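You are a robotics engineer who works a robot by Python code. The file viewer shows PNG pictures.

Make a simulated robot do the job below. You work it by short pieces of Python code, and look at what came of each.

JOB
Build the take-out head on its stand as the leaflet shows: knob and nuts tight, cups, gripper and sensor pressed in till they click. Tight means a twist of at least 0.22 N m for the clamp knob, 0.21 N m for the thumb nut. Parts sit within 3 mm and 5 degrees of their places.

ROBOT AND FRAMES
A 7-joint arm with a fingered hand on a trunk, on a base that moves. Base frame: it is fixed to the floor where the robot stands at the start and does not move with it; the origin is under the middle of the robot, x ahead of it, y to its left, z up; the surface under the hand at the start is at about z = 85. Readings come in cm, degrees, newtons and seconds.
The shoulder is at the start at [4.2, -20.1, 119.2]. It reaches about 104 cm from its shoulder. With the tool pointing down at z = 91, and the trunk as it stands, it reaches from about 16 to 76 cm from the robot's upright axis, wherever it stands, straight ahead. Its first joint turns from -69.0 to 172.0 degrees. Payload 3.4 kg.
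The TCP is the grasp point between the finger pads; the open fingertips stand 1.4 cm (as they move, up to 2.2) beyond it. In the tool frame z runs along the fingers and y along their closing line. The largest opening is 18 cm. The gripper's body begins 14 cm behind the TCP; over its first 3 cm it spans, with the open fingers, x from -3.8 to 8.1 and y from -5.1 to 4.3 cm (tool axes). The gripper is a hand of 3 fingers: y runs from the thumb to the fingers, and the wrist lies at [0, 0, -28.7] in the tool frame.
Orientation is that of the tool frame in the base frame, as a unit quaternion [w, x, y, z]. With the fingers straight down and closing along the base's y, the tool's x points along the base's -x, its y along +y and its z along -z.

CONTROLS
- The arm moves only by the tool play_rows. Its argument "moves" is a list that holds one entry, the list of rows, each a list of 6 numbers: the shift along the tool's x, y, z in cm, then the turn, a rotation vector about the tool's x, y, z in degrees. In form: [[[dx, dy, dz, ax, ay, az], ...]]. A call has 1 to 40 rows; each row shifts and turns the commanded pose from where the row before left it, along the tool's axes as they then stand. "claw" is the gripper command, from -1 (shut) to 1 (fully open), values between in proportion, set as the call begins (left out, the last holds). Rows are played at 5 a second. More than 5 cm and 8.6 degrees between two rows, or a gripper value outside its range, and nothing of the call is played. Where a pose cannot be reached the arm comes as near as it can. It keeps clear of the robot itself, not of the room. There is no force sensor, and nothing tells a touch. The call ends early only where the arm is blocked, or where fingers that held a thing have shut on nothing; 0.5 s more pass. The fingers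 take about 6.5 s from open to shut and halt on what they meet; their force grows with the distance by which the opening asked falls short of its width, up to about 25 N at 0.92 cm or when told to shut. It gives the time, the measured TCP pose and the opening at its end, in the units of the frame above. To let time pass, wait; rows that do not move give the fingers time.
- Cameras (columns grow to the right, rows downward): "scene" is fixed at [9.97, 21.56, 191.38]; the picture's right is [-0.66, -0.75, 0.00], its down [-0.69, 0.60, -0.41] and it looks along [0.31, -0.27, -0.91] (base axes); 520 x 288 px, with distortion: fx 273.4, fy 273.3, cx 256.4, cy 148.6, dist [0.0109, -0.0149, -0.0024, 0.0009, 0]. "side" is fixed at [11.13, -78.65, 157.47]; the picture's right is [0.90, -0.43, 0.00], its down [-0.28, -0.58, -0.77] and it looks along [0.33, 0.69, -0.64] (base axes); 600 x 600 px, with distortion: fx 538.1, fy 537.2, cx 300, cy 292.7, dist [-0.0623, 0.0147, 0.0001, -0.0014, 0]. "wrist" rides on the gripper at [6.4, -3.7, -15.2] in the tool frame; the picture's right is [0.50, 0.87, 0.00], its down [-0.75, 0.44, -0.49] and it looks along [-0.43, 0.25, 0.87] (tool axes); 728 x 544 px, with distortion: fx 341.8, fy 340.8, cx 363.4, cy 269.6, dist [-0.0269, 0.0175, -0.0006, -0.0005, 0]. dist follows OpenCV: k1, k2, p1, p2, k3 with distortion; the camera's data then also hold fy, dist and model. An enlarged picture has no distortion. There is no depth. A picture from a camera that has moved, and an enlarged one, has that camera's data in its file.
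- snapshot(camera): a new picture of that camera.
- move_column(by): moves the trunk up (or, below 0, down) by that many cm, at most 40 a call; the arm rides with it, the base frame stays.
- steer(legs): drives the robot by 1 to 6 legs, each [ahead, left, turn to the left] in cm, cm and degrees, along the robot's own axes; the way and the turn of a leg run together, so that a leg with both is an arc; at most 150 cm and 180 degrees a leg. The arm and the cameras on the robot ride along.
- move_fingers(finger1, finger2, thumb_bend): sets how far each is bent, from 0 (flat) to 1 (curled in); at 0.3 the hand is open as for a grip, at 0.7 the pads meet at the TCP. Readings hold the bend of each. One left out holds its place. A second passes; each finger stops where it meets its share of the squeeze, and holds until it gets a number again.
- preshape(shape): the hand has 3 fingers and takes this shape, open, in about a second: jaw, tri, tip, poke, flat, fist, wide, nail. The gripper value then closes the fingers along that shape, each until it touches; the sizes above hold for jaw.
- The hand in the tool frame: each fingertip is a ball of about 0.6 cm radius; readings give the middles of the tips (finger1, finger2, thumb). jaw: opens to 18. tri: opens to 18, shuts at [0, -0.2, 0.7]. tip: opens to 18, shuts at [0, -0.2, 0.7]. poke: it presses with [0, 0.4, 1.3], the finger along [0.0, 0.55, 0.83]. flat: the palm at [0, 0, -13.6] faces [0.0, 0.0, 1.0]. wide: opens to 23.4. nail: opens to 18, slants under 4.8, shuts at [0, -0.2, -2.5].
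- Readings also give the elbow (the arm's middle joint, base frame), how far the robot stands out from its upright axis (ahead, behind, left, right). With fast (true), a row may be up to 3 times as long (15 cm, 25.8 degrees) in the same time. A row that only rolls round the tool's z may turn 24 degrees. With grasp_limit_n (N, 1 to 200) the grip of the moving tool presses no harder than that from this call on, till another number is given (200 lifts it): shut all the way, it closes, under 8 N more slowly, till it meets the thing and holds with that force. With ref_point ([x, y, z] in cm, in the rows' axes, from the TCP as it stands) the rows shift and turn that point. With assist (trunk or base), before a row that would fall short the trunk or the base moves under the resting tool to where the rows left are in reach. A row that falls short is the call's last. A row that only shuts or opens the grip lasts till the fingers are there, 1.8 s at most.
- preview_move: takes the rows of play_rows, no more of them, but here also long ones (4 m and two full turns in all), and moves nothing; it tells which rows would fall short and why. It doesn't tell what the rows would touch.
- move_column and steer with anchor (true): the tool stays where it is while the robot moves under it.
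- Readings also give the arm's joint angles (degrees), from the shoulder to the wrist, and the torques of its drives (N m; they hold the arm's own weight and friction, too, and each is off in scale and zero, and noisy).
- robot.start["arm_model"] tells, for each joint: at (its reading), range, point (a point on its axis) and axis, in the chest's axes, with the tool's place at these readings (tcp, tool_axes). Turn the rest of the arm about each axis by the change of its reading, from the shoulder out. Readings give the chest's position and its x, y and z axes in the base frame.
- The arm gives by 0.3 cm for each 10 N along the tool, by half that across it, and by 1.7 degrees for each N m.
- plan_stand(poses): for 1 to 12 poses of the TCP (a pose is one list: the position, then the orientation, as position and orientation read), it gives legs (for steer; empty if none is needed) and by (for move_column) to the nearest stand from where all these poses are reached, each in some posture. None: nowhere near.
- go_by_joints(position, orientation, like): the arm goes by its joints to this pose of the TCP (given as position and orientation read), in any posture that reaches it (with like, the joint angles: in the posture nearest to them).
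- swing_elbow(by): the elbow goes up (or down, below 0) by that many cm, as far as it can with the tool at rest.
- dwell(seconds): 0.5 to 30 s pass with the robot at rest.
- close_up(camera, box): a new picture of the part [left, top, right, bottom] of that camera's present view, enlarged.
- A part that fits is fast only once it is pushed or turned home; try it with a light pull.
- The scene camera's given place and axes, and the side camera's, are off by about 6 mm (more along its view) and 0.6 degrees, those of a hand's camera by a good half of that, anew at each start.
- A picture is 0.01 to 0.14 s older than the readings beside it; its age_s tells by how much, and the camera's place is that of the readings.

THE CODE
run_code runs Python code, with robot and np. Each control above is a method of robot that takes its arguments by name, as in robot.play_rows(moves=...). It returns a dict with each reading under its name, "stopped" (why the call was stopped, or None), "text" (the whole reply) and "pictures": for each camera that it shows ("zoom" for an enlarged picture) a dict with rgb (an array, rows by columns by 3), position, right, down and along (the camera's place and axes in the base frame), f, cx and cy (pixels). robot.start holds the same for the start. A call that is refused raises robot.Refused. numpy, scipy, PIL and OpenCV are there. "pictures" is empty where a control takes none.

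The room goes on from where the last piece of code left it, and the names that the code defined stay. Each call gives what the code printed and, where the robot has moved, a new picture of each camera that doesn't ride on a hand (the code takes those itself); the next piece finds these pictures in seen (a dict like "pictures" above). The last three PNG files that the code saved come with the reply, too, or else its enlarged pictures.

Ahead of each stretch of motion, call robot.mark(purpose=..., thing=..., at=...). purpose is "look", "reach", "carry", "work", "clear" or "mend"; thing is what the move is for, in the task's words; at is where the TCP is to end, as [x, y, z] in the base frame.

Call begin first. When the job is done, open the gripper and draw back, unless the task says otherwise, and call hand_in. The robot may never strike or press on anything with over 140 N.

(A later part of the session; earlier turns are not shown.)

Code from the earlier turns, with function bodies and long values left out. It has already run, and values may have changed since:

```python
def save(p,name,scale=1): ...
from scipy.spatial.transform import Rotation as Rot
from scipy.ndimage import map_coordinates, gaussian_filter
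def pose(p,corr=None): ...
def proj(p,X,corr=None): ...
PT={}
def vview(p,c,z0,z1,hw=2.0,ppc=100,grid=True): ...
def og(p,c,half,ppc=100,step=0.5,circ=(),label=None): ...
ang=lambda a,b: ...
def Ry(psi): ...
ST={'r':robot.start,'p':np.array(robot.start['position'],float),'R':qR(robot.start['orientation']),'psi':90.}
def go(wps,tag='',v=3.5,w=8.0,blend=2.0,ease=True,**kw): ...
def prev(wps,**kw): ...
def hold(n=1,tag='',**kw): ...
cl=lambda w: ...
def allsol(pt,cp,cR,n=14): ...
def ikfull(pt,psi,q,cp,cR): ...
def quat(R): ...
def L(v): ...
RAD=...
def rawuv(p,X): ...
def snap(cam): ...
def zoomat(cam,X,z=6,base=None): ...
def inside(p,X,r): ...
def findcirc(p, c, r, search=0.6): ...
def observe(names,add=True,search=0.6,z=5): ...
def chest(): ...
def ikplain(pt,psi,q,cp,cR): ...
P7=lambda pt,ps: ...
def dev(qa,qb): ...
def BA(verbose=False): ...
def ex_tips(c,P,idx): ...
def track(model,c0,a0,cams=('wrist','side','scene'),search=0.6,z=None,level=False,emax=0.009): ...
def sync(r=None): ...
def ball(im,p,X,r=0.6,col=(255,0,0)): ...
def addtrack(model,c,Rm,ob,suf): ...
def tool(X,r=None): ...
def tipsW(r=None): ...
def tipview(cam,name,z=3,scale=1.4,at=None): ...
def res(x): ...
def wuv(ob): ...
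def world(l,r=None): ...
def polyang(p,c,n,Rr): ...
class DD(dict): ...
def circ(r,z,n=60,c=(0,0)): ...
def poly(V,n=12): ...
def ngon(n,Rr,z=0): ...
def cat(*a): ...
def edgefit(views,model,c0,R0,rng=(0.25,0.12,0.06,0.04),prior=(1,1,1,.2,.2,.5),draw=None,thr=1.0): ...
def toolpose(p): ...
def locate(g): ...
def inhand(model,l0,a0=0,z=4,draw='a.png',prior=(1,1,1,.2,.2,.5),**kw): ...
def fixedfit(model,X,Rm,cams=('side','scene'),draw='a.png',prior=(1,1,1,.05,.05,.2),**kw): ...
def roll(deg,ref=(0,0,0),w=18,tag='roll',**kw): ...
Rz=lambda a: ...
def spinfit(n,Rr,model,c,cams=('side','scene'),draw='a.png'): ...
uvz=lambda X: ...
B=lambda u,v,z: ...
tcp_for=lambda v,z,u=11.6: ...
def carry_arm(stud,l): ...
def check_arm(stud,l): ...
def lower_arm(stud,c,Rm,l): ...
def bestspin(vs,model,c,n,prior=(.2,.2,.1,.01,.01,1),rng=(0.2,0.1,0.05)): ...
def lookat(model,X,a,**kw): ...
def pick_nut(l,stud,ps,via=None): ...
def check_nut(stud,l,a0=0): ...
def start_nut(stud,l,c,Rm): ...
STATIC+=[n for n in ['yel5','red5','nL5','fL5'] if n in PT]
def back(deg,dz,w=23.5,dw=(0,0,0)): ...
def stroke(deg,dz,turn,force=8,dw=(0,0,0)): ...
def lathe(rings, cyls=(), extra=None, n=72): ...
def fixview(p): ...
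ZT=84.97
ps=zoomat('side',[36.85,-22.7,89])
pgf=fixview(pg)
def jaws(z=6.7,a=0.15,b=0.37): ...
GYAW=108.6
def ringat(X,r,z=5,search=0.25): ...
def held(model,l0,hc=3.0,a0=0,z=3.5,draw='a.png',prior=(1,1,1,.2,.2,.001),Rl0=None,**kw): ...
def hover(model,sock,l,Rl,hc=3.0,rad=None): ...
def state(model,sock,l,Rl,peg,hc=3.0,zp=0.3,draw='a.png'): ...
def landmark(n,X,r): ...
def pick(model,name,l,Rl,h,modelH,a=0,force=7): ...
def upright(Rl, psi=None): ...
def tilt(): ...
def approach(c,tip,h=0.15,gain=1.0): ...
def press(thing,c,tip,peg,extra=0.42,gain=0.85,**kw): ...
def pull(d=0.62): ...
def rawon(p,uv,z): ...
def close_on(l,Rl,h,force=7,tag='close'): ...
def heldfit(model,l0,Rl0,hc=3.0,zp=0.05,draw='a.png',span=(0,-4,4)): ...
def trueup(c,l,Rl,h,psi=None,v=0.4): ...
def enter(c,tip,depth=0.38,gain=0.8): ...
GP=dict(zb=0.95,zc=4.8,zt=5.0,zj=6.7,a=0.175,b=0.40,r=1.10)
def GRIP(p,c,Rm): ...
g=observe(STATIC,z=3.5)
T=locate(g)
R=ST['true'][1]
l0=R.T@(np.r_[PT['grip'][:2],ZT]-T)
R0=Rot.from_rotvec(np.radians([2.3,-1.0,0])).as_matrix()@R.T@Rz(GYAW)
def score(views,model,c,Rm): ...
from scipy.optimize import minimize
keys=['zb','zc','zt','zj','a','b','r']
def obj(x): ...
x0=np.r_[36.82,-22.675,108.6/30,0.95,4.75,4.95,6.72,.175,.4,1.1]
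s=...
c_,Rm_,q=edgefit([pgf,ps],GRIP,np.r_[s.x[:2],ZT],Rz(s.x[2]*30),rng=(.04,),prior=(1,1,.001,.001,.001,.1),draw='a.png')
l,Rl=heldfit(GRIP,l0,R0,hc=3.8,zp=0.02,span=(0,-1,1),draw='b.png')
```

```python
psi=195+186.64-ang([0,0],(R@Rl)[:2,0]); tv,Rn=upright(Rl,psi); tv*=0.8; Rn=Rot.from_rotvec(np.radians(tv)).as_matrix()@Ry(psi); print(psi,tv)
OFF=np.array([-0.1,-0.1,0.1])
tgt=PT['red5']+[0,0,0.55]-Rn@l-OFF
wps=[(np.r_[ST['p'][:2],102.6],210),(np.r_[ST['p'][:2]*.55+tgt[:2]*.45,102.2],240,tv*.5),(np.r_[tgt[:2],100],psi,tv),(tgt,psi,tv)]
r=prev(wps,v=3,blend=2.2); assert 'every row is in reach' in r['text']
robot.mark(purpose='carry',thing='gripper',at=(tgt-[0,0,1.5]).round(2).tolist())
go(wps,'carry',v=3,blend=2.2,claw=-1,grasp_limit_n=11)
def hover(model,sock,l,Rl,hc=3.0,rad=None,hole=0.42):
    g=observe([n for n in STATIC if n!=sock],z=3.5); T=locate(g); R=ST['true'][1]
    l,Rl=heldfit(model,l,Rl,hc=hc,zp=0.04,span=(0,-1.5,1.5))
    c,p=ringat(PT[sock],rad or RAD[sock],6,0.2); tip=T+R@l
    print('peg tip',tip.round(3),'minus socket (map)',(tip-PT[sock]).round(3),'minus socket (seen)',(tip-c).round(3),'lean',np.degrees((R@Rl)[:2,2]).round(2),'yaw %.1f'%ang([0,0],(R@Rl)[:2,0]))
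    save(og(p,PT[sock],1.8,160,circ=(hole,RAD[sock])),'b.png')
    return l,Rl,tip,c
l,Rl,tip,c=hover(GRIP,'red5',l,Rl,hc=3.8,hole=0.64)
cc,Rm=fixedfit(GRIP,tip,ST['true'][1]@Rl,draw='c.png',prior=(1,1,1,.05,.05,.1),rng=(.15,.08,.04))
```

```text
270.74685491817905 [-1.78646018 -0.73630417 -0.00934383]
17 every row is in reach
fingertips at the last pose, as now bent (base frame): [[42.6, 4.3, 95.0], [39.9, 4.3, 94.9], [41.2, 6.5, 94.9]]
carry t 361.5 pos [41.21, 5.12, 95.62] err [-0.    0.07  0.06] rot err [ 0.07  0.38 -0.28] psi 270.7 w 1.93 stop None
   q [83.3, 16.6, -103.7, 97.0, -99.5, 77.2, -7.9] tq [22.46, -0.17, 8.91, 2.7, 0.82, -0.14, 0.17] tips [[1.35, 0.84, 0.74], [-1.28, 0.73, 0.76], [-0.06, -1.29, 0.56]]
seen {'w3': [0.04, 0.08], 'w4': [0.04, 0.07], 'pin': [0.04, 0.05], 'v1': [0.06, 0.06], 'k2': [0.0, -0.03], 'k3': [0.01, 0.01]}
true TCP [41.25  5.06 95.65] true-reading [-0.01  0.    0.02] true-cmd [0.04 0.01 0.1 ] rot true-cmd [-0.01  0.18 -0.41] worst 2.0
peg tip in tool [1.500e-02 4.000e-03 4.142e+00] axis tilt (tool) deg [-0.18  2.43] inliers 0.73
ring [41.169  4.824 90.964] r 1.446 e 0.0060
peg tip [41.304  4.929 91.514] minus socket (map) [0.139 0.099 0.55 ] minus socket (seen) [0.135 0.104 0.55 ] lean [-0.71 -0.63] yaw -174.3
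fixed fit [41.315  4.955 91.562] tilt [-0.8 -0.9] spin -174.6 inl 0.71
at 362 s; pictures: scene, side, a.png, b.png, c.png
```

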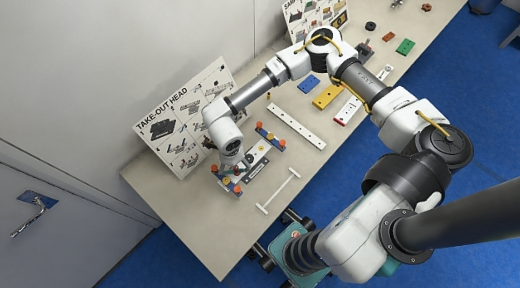

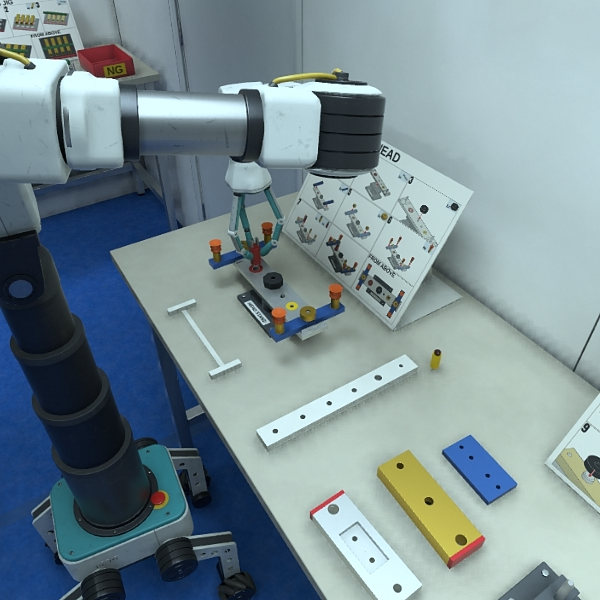

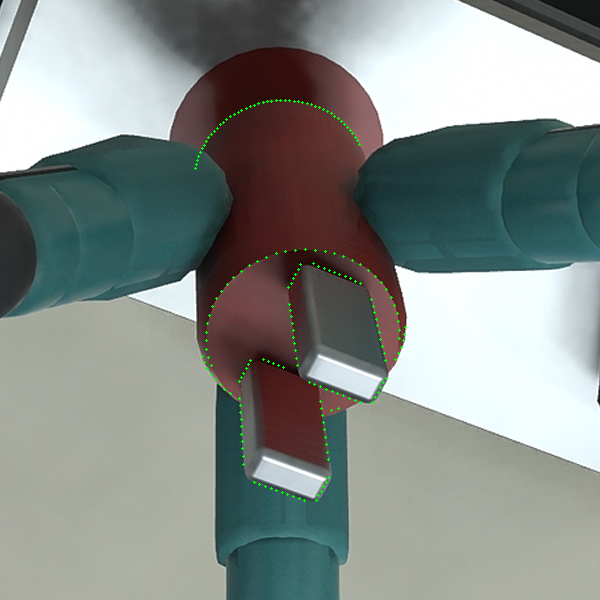

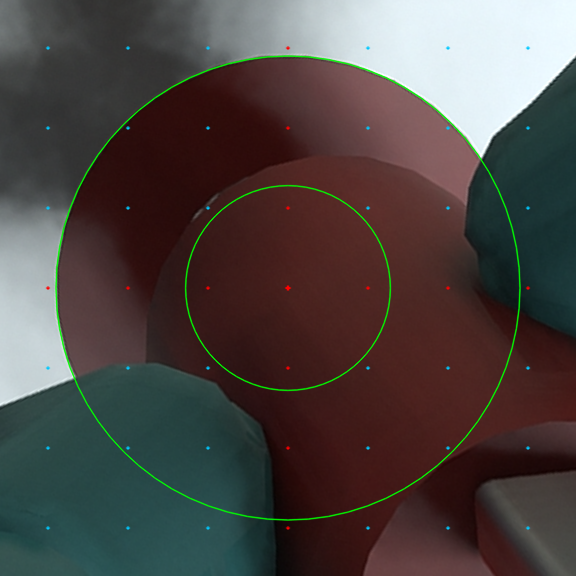

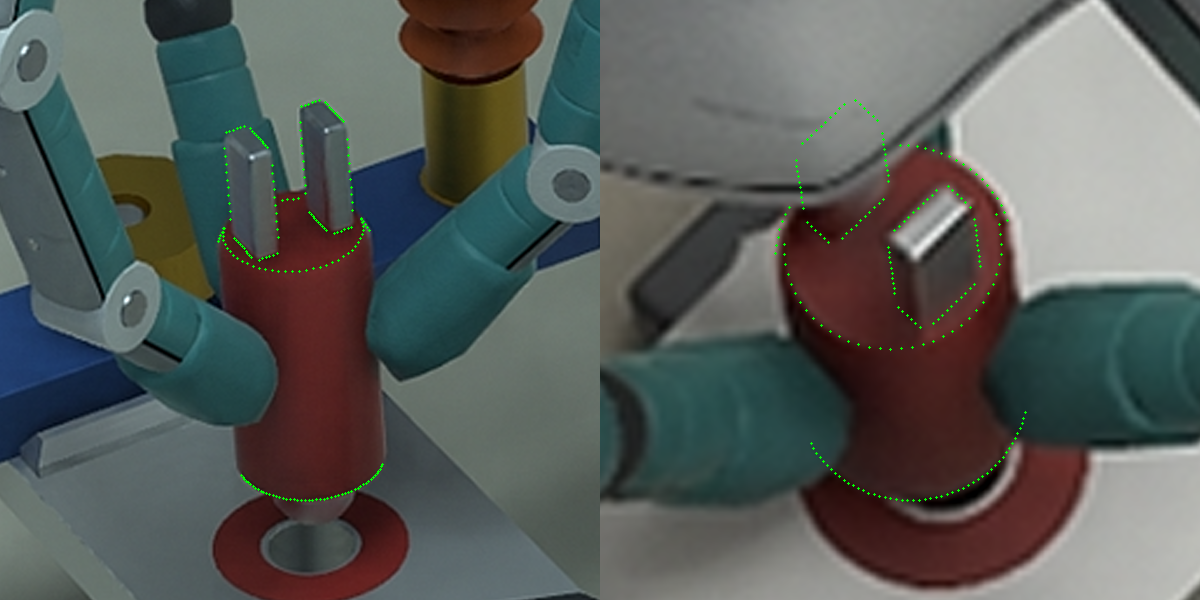

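```python
psi=ST['psi']+1.0
trueup(c+[0.025,0.015,0],l,Rl,0.12,psi)
l,Rl,tip,c=hover(GRIP,'red5',l,Rl,hc=3.8,hole=0.64)
cc,Rm=fixedfit(GRIP,tip,ST['true'][1]@Rl,draw='c.png',prior=(1,1,1,.05,.05,.1),rng=(.15,.08,.04))
```

```text
mouth t 362.5 pos [41.14, 5.15, 95.24] err [-0.01  0.14  0.12] rot err [ 0.01  0.26 -0.48] psi 271.7 w 1.93 stop None
   q [82.9, 16.0, -103.9, 95.8, -99.0, 77.6, -9.3] tq [22.73, -0.75, 9.14, 2.15, 1.02, 0.05, 0.09] tips [[1.35, 0.84, 0.74], [-1.28, 0.73, 0.76], [-0.06, -1.29, 0.56]]
seen {'w3': [0.01, -0.1], 'w4': [-0.01, -0.13], 'pin': [-0.0, -0.04], 'v1': [-0.03, -0.3], 'k2': [-0.05, -0.06], 'k3': [-0.02, -0.02]}
true TCP [41.16  5.05 95.24] true-reading [ 0.02  0.04 -0.01] true-cmd [0.01 0.04 0.11] rot true-cmd [-0.08  0.22 -0.61] worst 2.0
peg tip in tool [1.800e-02 4.000e-03 4.137e+00] axis tilt (tool) deg [-0.18  2.43] inliers 0.73
ring [41.165  4.825 90.964] r 1.451 e 0.0052
peg tip [41.169  4.869 91.103] minus socket (map) [0.004 0.04  0.139] minus socket (seen) [0.004 0.044 0.139] lean [0.04 0.06] yaw -173.5
fixed fit [41.182  4.893 91.139] tilt [-0.1 -0.2] spin -173.4 inl 0.72
at 362 s; pictures: scene, side, a.png, b.png, c.png
```

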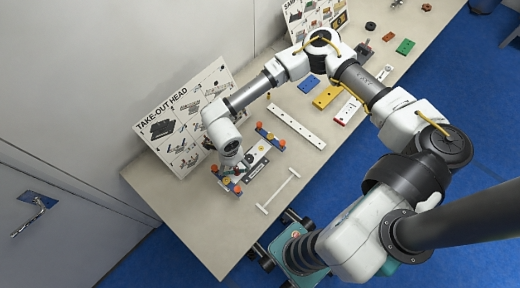

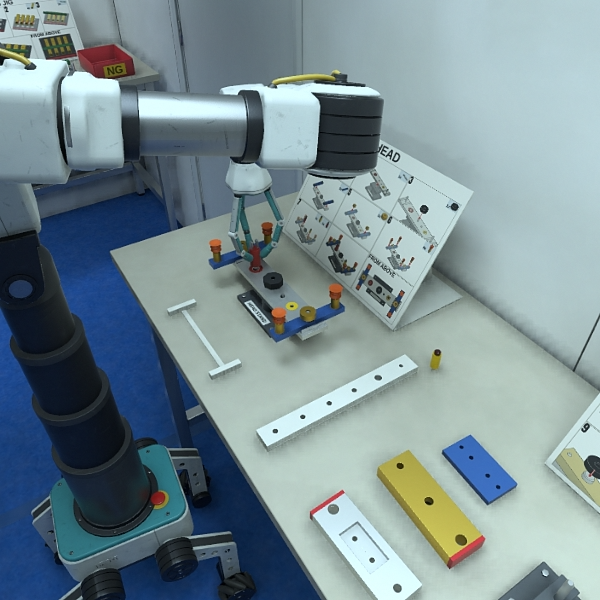

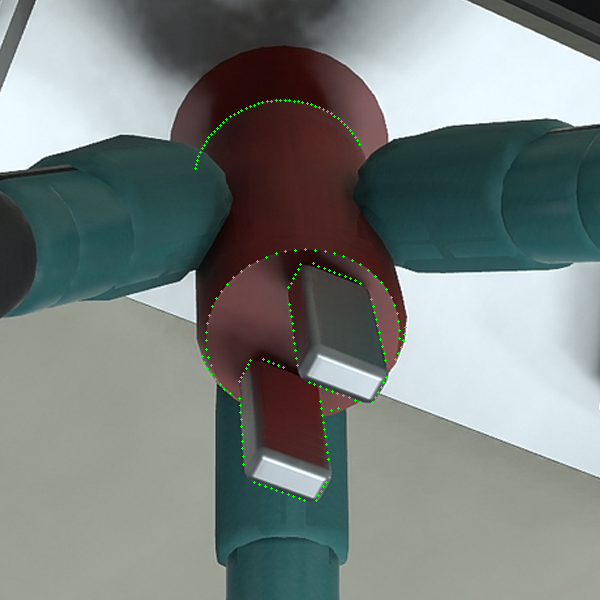

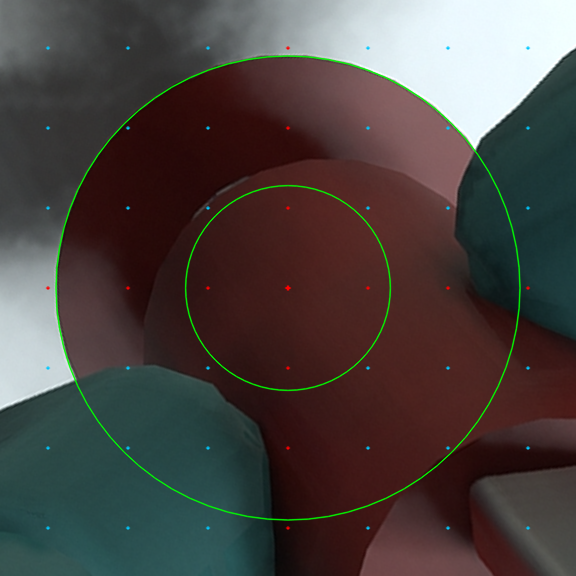

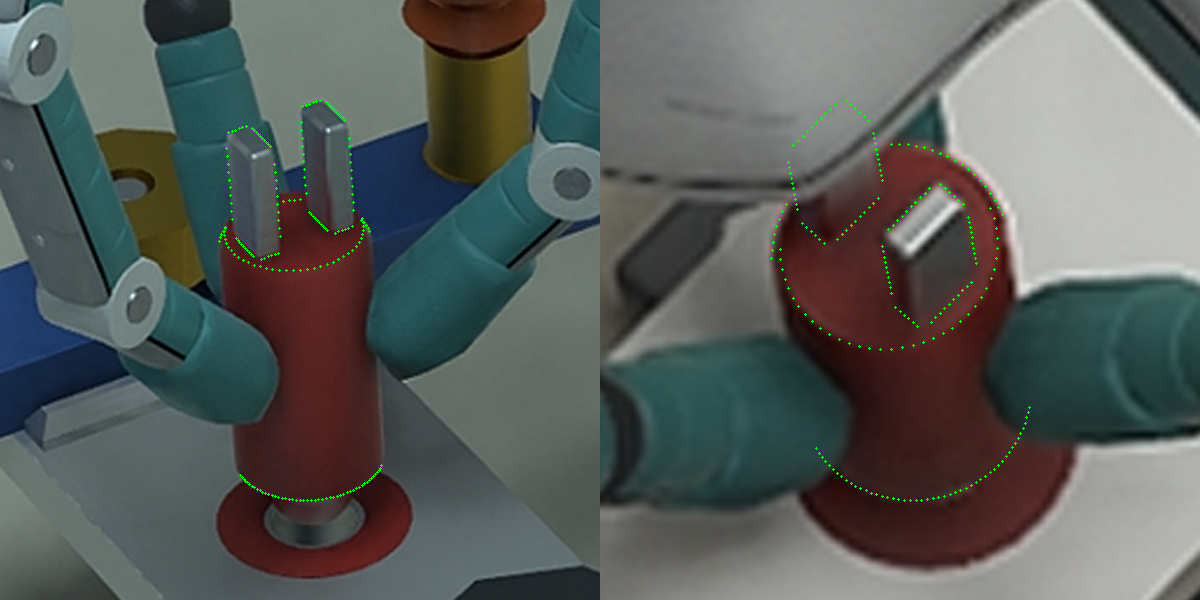

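```python
def state(model,sock,l,Rl,peg,hc=3.0,zp=0.1,draw='a.png'):
    g=observe([n for n in STATIC if n!=sock],add=False,z=3.5); T=locate(g); R=ST['true'][1]
    l,Rl=held(model,l,hc=hc,Rl0=Rl,prior=(1,1,zp,.2,.2,.001 if model is not GRIP else .2),draw=draw,rng=(.1,.06,.04)); tip=T+R@l; ax=(R@Rl)[:,2]
    print('shoulder minus socket',(tip+ax*peg-PT[sock]).round(3),'lean',np.degrees(ax[:2]).round(2),'yaw %.1f'%ang([0,0],(R@Rl)[:2,0]))
    return l,Rl,tip
enter(c,tip,0.42,gain=0.7)
l,Rl,tip=state(GRIP,'red5',l,Rl,0.95,hc=3.8)
cc,Rm=fixedfit(GRIP,tip,ST['true'][1]@Rl,draw='c.png',prior=(1,1,1,.05,.05,.1),rng=(.15,.08,.04))
```

```text
enter t 363.7 pos [41.07, 5.15, 94.59] err [-0.08  0.17  0.02] rot err [ 0.01  0.26 -0.6 ] psi 271.7 w 1.92 stop None
   q [82.4, 15.9, -104.3, 95.6, -99.5, 77.1, -9.3] tq [22.61, -1.17, 8.7, 2.02, 0.93, -0.07, 0.11] tips [[1.35, 0.84, 0.74], [-1.28, 0.73, 0.76], [0.02, -1.43, 0.58]]
seen {'w3': [-0.12, -0.13], 'w4': [-0.14, -0.15], 'pin': [-0.1, -0.08], 'v1': [-0.2, -0.27], 'k2': [-0.13, -0.08], 'k3': [-0.08, -0.06]}
true TCP [41.1   5.   94.62] true-reading [ 0.08  0.07 -0.04] true-cmd [-0.04  0.02  0.05] rot true-cmd [-0.05  0.29 -0.59] worst 2.5
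peg tip in tool [0.04  0.014 4.141] axis tilt (tool) deg [-0.57  2.31] spin 5.3 inliers 0.77
shoulder minus socket [-0.044 -0.017  0.467] lean [-0.29  0.15] yaw -173.5
fixed fit [41.134  4.829 90.517] tilt [-0.3 -0. ] spin -173.6 inl 0.64
at 364 s; pictures: scene, side, a.png, c.png
```

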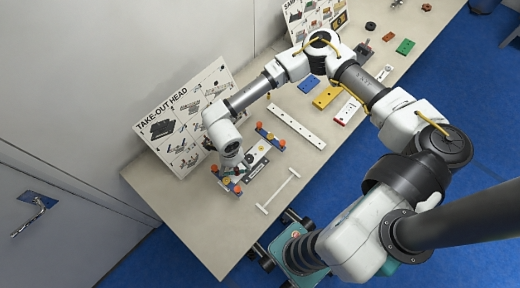

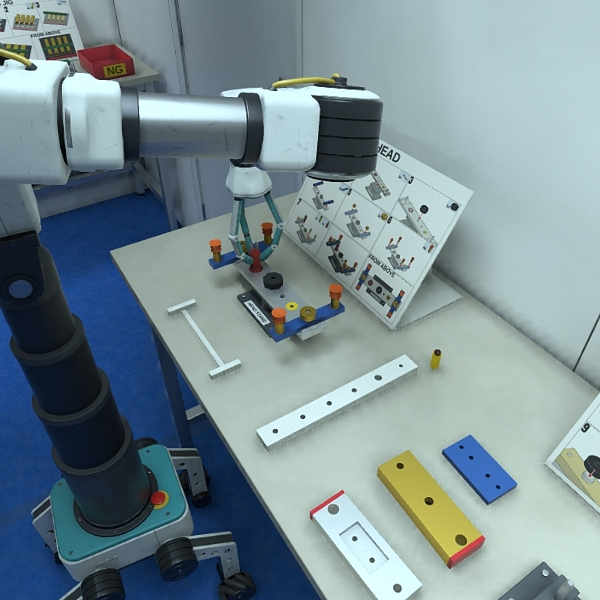

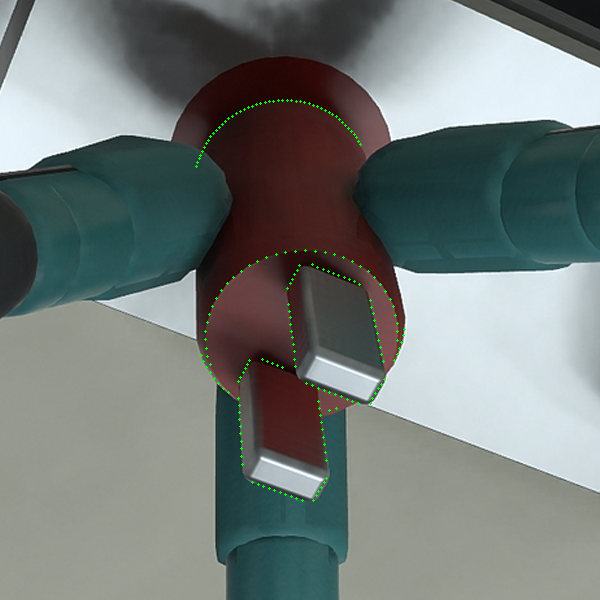

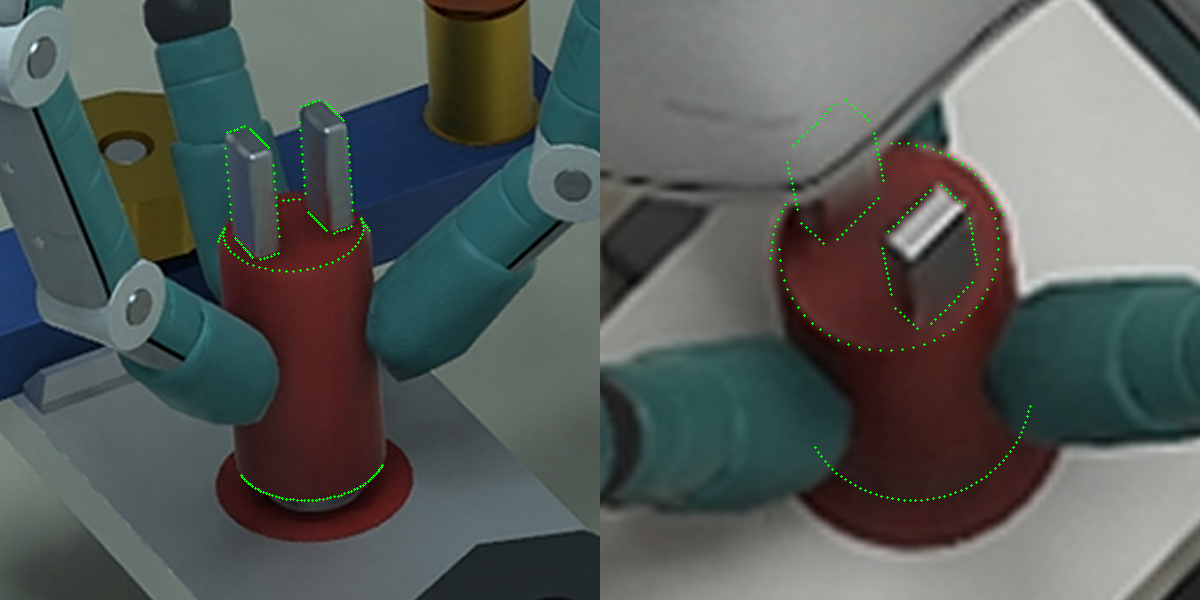

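```python
press('gripper',c+[0.02,0,0],tip,0.95,extra=0.40)
GP['bottom']=True
l,Rl,tip=state(GRIP,'red5',l-[0,0,.06],Rl,0.95,hc=3.8); tip0=tip.copy(); Rg=ST['true'][1]@Rl
cc,Rm=fixedfit(GRIP,tip0,Rg,draw='b.png',prior=(1,1,1,.05,.05,.1),rng=(.15,.08,.04))
p=zoomat('side',PT['red5']); im0=vview(p,PT['red5'],89.5,94.5,hw=2,ppc=150); save(im0,'c.png')
```

```text
press t 365.1 pos [41.12, 5.06, 94.06] err [-0.08  0.07  0.36] rot err [ 0.01  0.26 -0.6 ] psi 271.7 w 1.89 stop None
   q [81.9, 15.7, -104.5, 94.9, -99.9, 76.8, -9.6] tq [20.2, -0.49, 7.37, 1.6, 0.53, -0.5, 0.11] tips [[1.35, 0.93, 0.64], [-1.28, 0.73, 0.76], [0.03, -1.21, 0.69]]
seen {'w3': [0.0, -0.01], 'w4': [0.01, -0.01], 'pin': [0.03, -0.05], 'v1': [-0.0, 0.02], 'k2': [0.01, -0.09], 'k3': [0.04, -0.08]}
true TCP [41.17  5.06 94.06] true-reading [-0.03  0.07 -0.  ] true-cmd [-0.03  0.06  0.36] rot true-cmd [-0.05  0.21 -0.56] worst 1.7
peg tip in tool [-0.008  0.089  4.076] axis tilt (tool) deg [0.12 1.45] spin 5.0 inliers 0.75
shoulder minus socket [-0.01  -0.022 -0.02 ] lean [0.31 1.02] yaw -173.9
fixed fit [41.158  4.82  90.021] tilt [0.3 0.7] spin -173.8 inl 0.71
at 365 s; pictures: scene, side, a.png, b.png, c.png
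```

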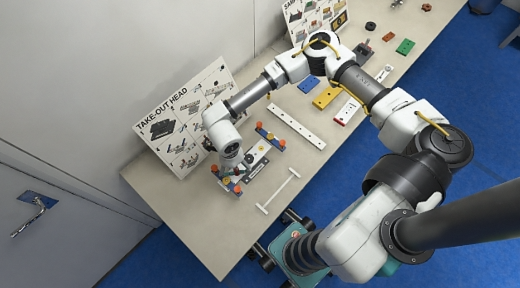

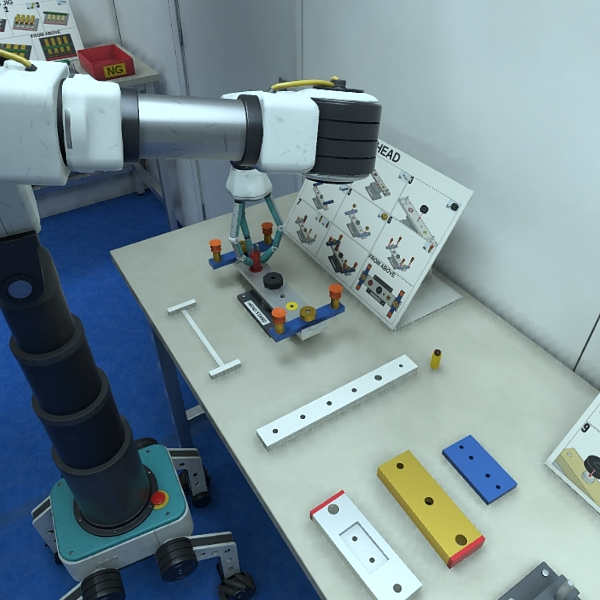

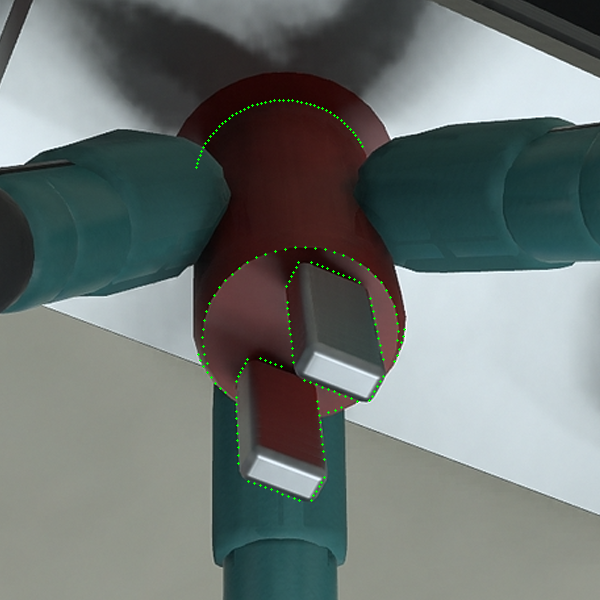

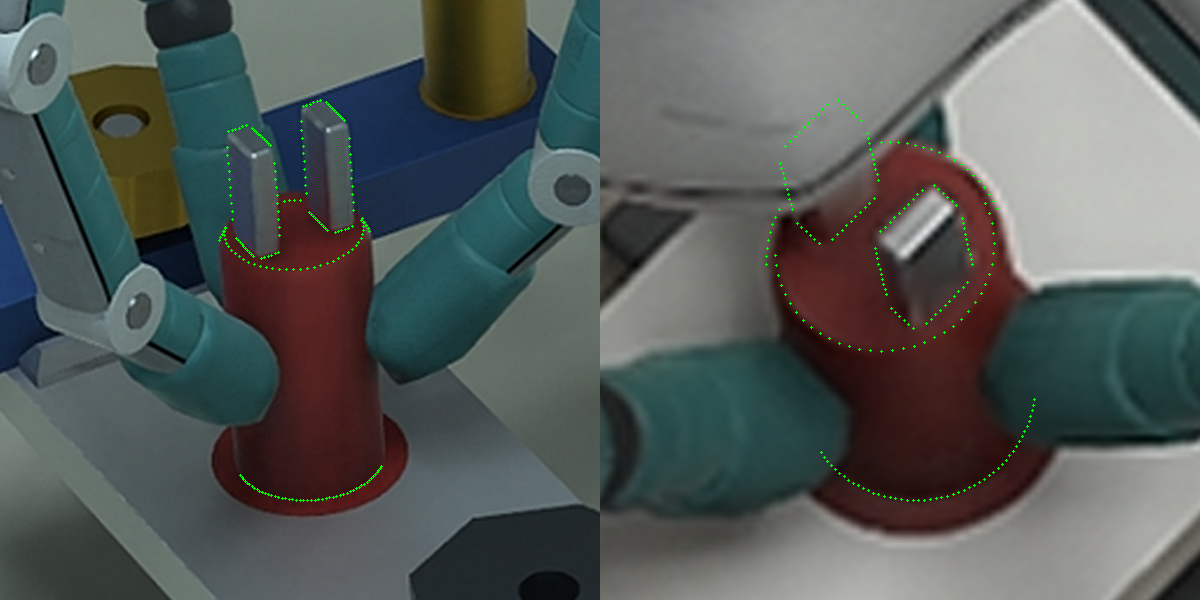

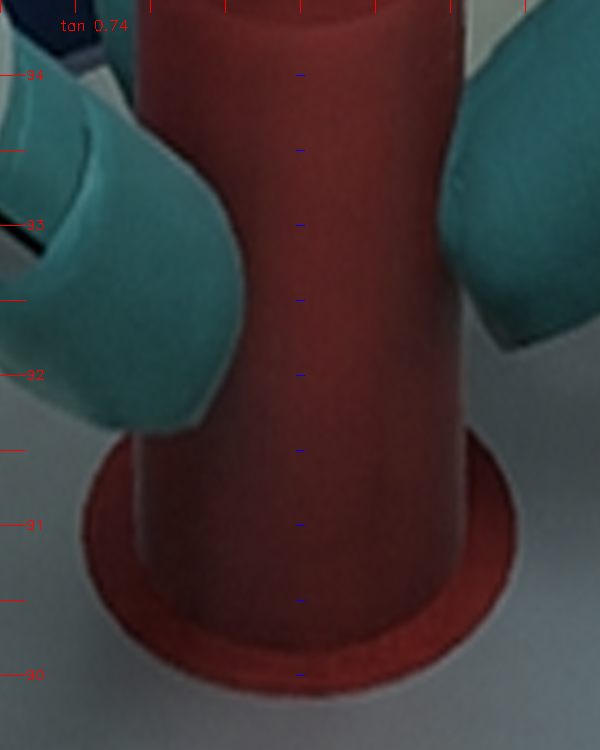

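```python
go([(ST['p']+[-0.01,-0.04,-0.25],ST['psi'],tilt())],'press more',v=0.25)
l,Rl,tip=state(GRIP,'red5',l-[0,0,.03],Rl,0.95,hc=3.8); tip0=tip.copy(); Rg=ST['true'][1]@Rl
cc,Rm=fixedfit(GRIP,tip0,Rg,draw='b.png',prior=(1,1,1,.05,.05,.1),rng=(.15,.08,.04))
p=zoomat('side',PT['red5']); im1=vview(p,PT['red5'],89.5,94.5,hw=2,ppc=150); save(np.hstack([im0,im1]),'c.png')
```

```text
press more t 365.9 pos [41.13, 5.05, 94.01] err [-0.06  0.1   0.56] rot err [ 0.01  0.26 -0.6 ] psi 271.7 w 1.89 stop None
   q [81.9, 15.7, -104.5, 94.8, -99.9, 76.7, -9.6] tq [18.78, -1.06, 5.91, 1.38, 0.17, -0.58, 0.13] tips [[1.28, 0.86, 0.64], [-1.31, 0.68, 0.6], [0.03, -1.21, 0.69]]
seen {'w3': [-0.01, 0.01], 'w4': [0.0, 0.01], 'pin': [0.03, -0.03], 'v1': [-0.01, 0.04], 'k2': [0.02, -0.09], 'k3': [0.04, -0.07]}
true TCP [41.17  5.05 94.02] true-reading [-0.03  0.07  0.  ] true-cmd [-0.01  0.1   0.57] rot true-cmd [-0.01  0.18 -0.56] worst 2.9
peg tip in tool [-0.016  0.089  4.043] axis tilt (tool) deg [0.16 1.41] spin 5.0 inliers 0.73
shoulder minus socket [-0.01  -0.024 -0.028] lean [0.31 1.03] yaw -173.9
fixed fit [41.154  4.818 90.022] tilt [0.3 0.7] spin -174.0 inl 0.69
at 366 s; pictures: scene, side, a.png, b.png, c.png
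```

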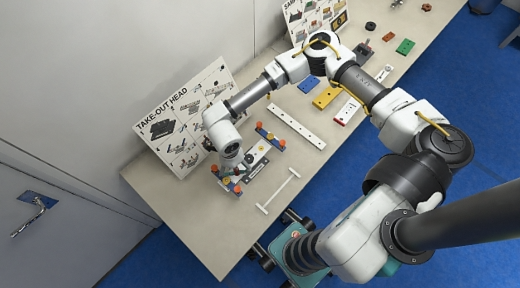

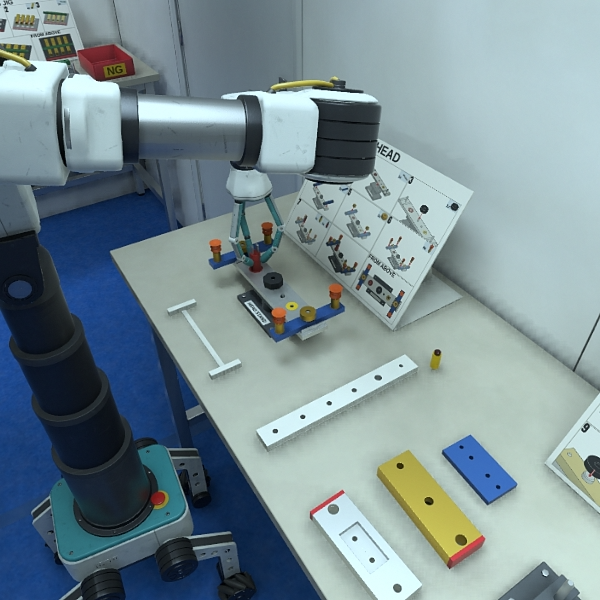

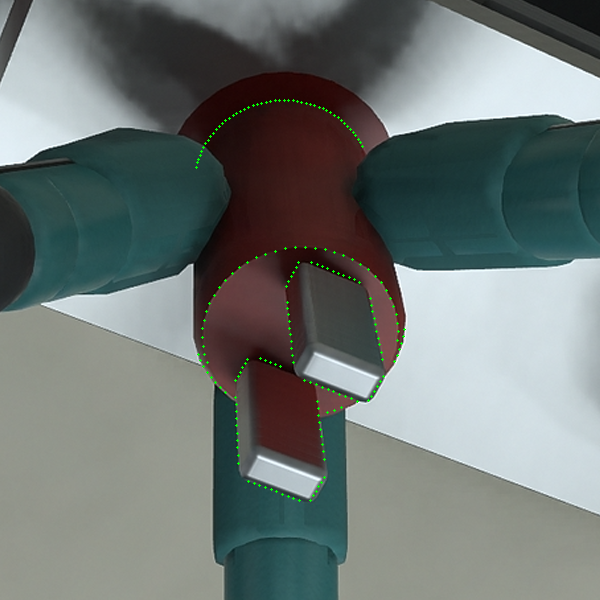

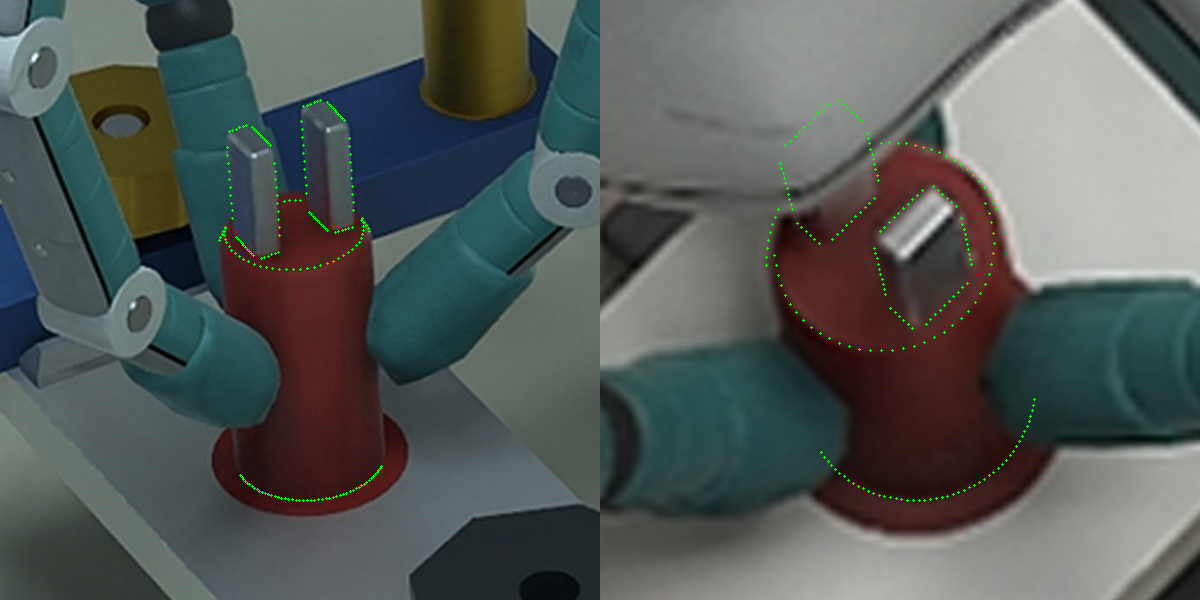

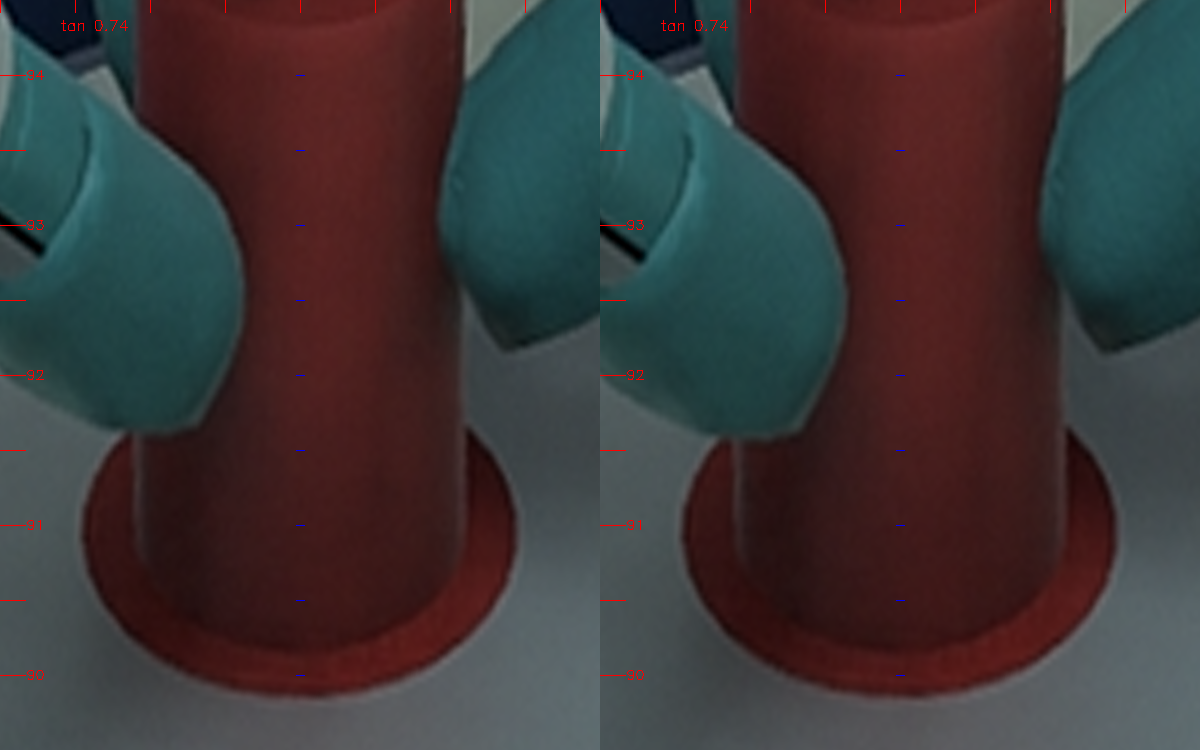

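```python
go([(ST['p']+[0.0,0.06,0.83],ST['psi'],tilt())],'pull',v=0.4)
l,Rl,tip=state(GRIP,'red5',l+[0,0,.12],Rl,0.95,hc=3.8)
cc,Rm=fixedfit(GRIP,tip0,Rg,draw='b.png',prior=(1,1,1,.05,.05,.1),rng=(.25,.15,.08,.04))
p=zoomat('side',PT['red5']); im2=vview(p,PT['red5'],89.5,94.5,hw=2,ppc=150); save(np.hstack([im1,im2]),'c.png')
```

```text
pull t 367.1 pos [41.17, 5.07, 94.12] err [-0.02  0.06 -0.16] rot err [ 0.01  0.49 -0.49] psi 271.7 w 1.9 stop None
   q [82.0, 15.9, -104.4, 95.2, -99.8, 76.8, -9.5] tq [25.05, 0.24, 10.23, 2.96, 0.89, 0.18, 0.18] tips [[1.28, 0.86, 0.64], [-1.3, 0.67, 0.65], [0.02, -1.39, 0.69]]
seen {'w3': [0.05, -0.25], 'w4': [0.03, -0.27], 'pin': [0.06, -0.15], 'v1': [-0.02, -0.43], 'k3': [0.06, -0.12]}
true TCP [41.16  4.98 94.16] true-reading [-0.06  0.13 -0.  ] true-cmd [-0.03 -0.03 -0.12] rot true-cmd [ 0.02  0.37 -0.58] worst 1.8
peg tip in tool [ 0.014 -0.005  4.143] axis tilt (tool) deg [-0.25  2.28] spin 5.1 inliers 0.71
shoulder minus socket [-0.016 -0.018  0.008] lean [0.12 0.12] yaw -173.7
fixed fit [41.167  4.845 90.026] tilt [-0.1 -0.2] spin -174.0 inl 0.71
at 367 s; pictures: scene, side, a.png, b.png, c.png
```

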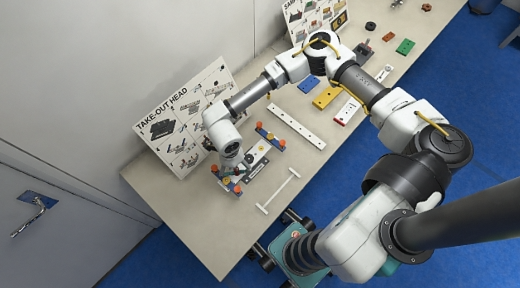

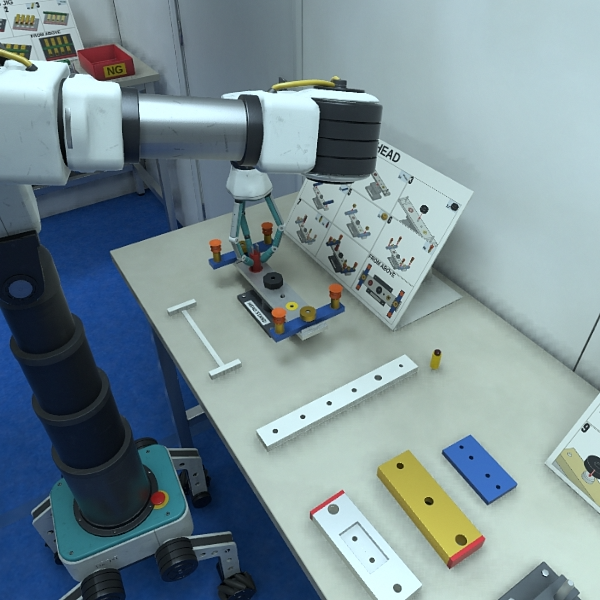

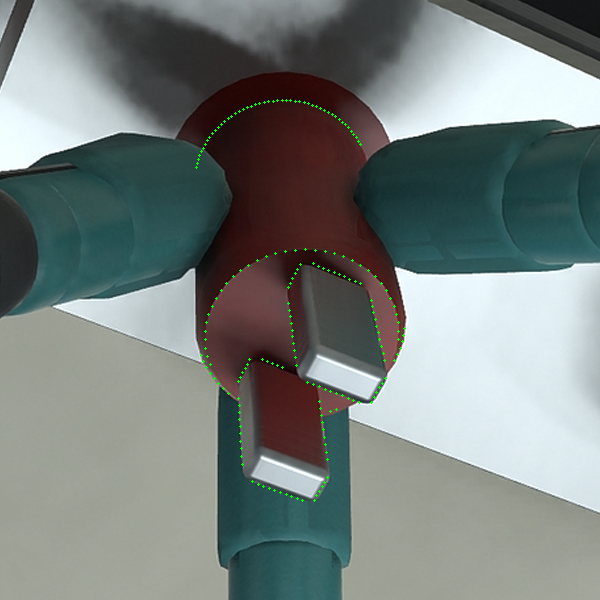

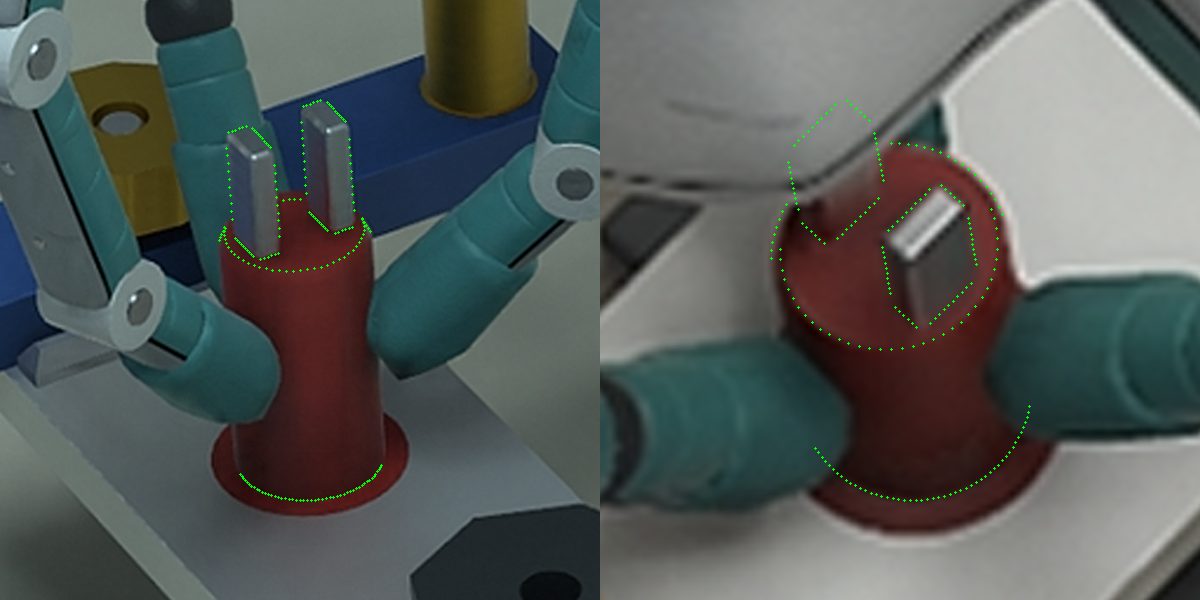

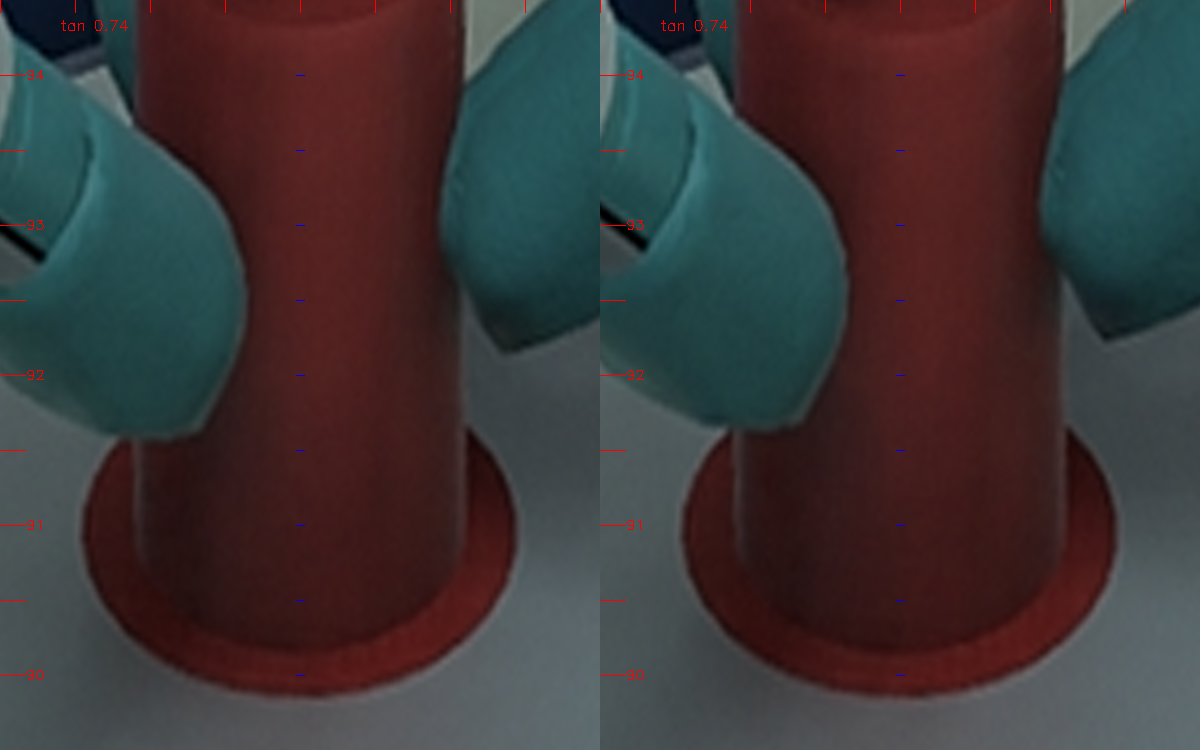

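```python
STATIC.remove('red5')
PT['sens']=np.array([61.28,-30.0,ZT+4.9])
t=tilt(); p0_=ST['psi']; psi=276; OFF=np.array([-0.25,-0.12,0.14]); c=PT['sens']-OFF; P=ST['p']+[0,-0.12,0]
wps=[(P+[0,0,0.8],p0_,t),(np.r_[P[:2],100.3],p0_,t*.5),([54.5,-18.5,99.6],275),(np.r_[c[:2],96],psi),(np.r_[c[:2],91.9],psi)]
r=prev(wps+[(np.r_[c[:2],88],psi)],v=3.3,blend=1.8); assert 'every row is in reach' in r['text']
robot.mark(purpose='clear',thing='gripper',at=np.r_[P[:2],98.8].round(2).tolist())
hold(1,'open',claw=cl(3.1))
robot.mark(purpose='reach',thing='sensor',at=[round(c[0],2),round(c[1],2),88.3])
go(wps,'over sensor',v=3.3,blend=1.8)
g=observe(STATIC,z=3.5); T=locate(g); R=ST['true'][1]
pw=fixview(zoomat('wrist',PT['sens']-[0,0,2],5)); save(pw,'a.png'); save(snap('wrist'),'b.png')
```

```text
19 every row is in reach
fingertips at the last pose, as now bent (base frame): [[62.7, -30.6, 87.5], [60.1, -30.8, 87.4], [61.2, -28.5, 87.4]]
open t 368.4 pos [41.21, 5.11, 94.31] err [0.02 0.1  0.03] rot err [ 0.01  0.37 -0.49] psi 271.7 w 3.2 stop None
   q [82.2, 16.0, -104.3, 95.3, -99.7, 77.0, -9.5] tq [22.46, -0.82, 9.09, 2.39, 0.91, -0.02, 0.13] tips [[1.93, 1.11, 0.74], [-1.8, 1.07, 0.75], [0.04, -2.19, 0.71]]
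over sensor t 372.5 pos [61.36, -29.93, 91.87] err [-0.17 -0.05 -0.03] rot err [-0.13  0.22 -0.27] psi 276.0 w 3.22 stop None
   q [78.3, 44.1, -99.4, 64.6, -90.6, 70.7, -74.3] tq [24.09, 2.26, 7.76, 1.19, 0.8, -0.17, 0.22] tips [[1.93, 1.11, 0.74], [-1.96, 1.11, 0.79], [0.04, -2.19, 0.71]]
seen {'w1': [-0.07, -0.13], 'w2': [-0.09, -0.13], 'w3': [-0.12, -0.14], 'w4': [-0.15, -0.15], 'b1': [-0.07, -0.21], 'b2': [-0.07, -0.22], 'b3': [-0.07, -0.24], 'b4': [-0.07, -0.25], 'y2': [-0.13, -0.27], 'y3': [-0.13, -0.32], 'v1': [-0.22, -0.26], 'v2': [-0.2, -0.35]}
true TCP [ 61.36 -29.98  91.94] true-reading [ 0.02  0.11 -0.07] true-cmd [-0.17 -0.1   0.04] rot true-cmd [-0.1   0.21 -0.28] worst 1.6
at 373 s; pictures: scene, side, a.png, b.png
```

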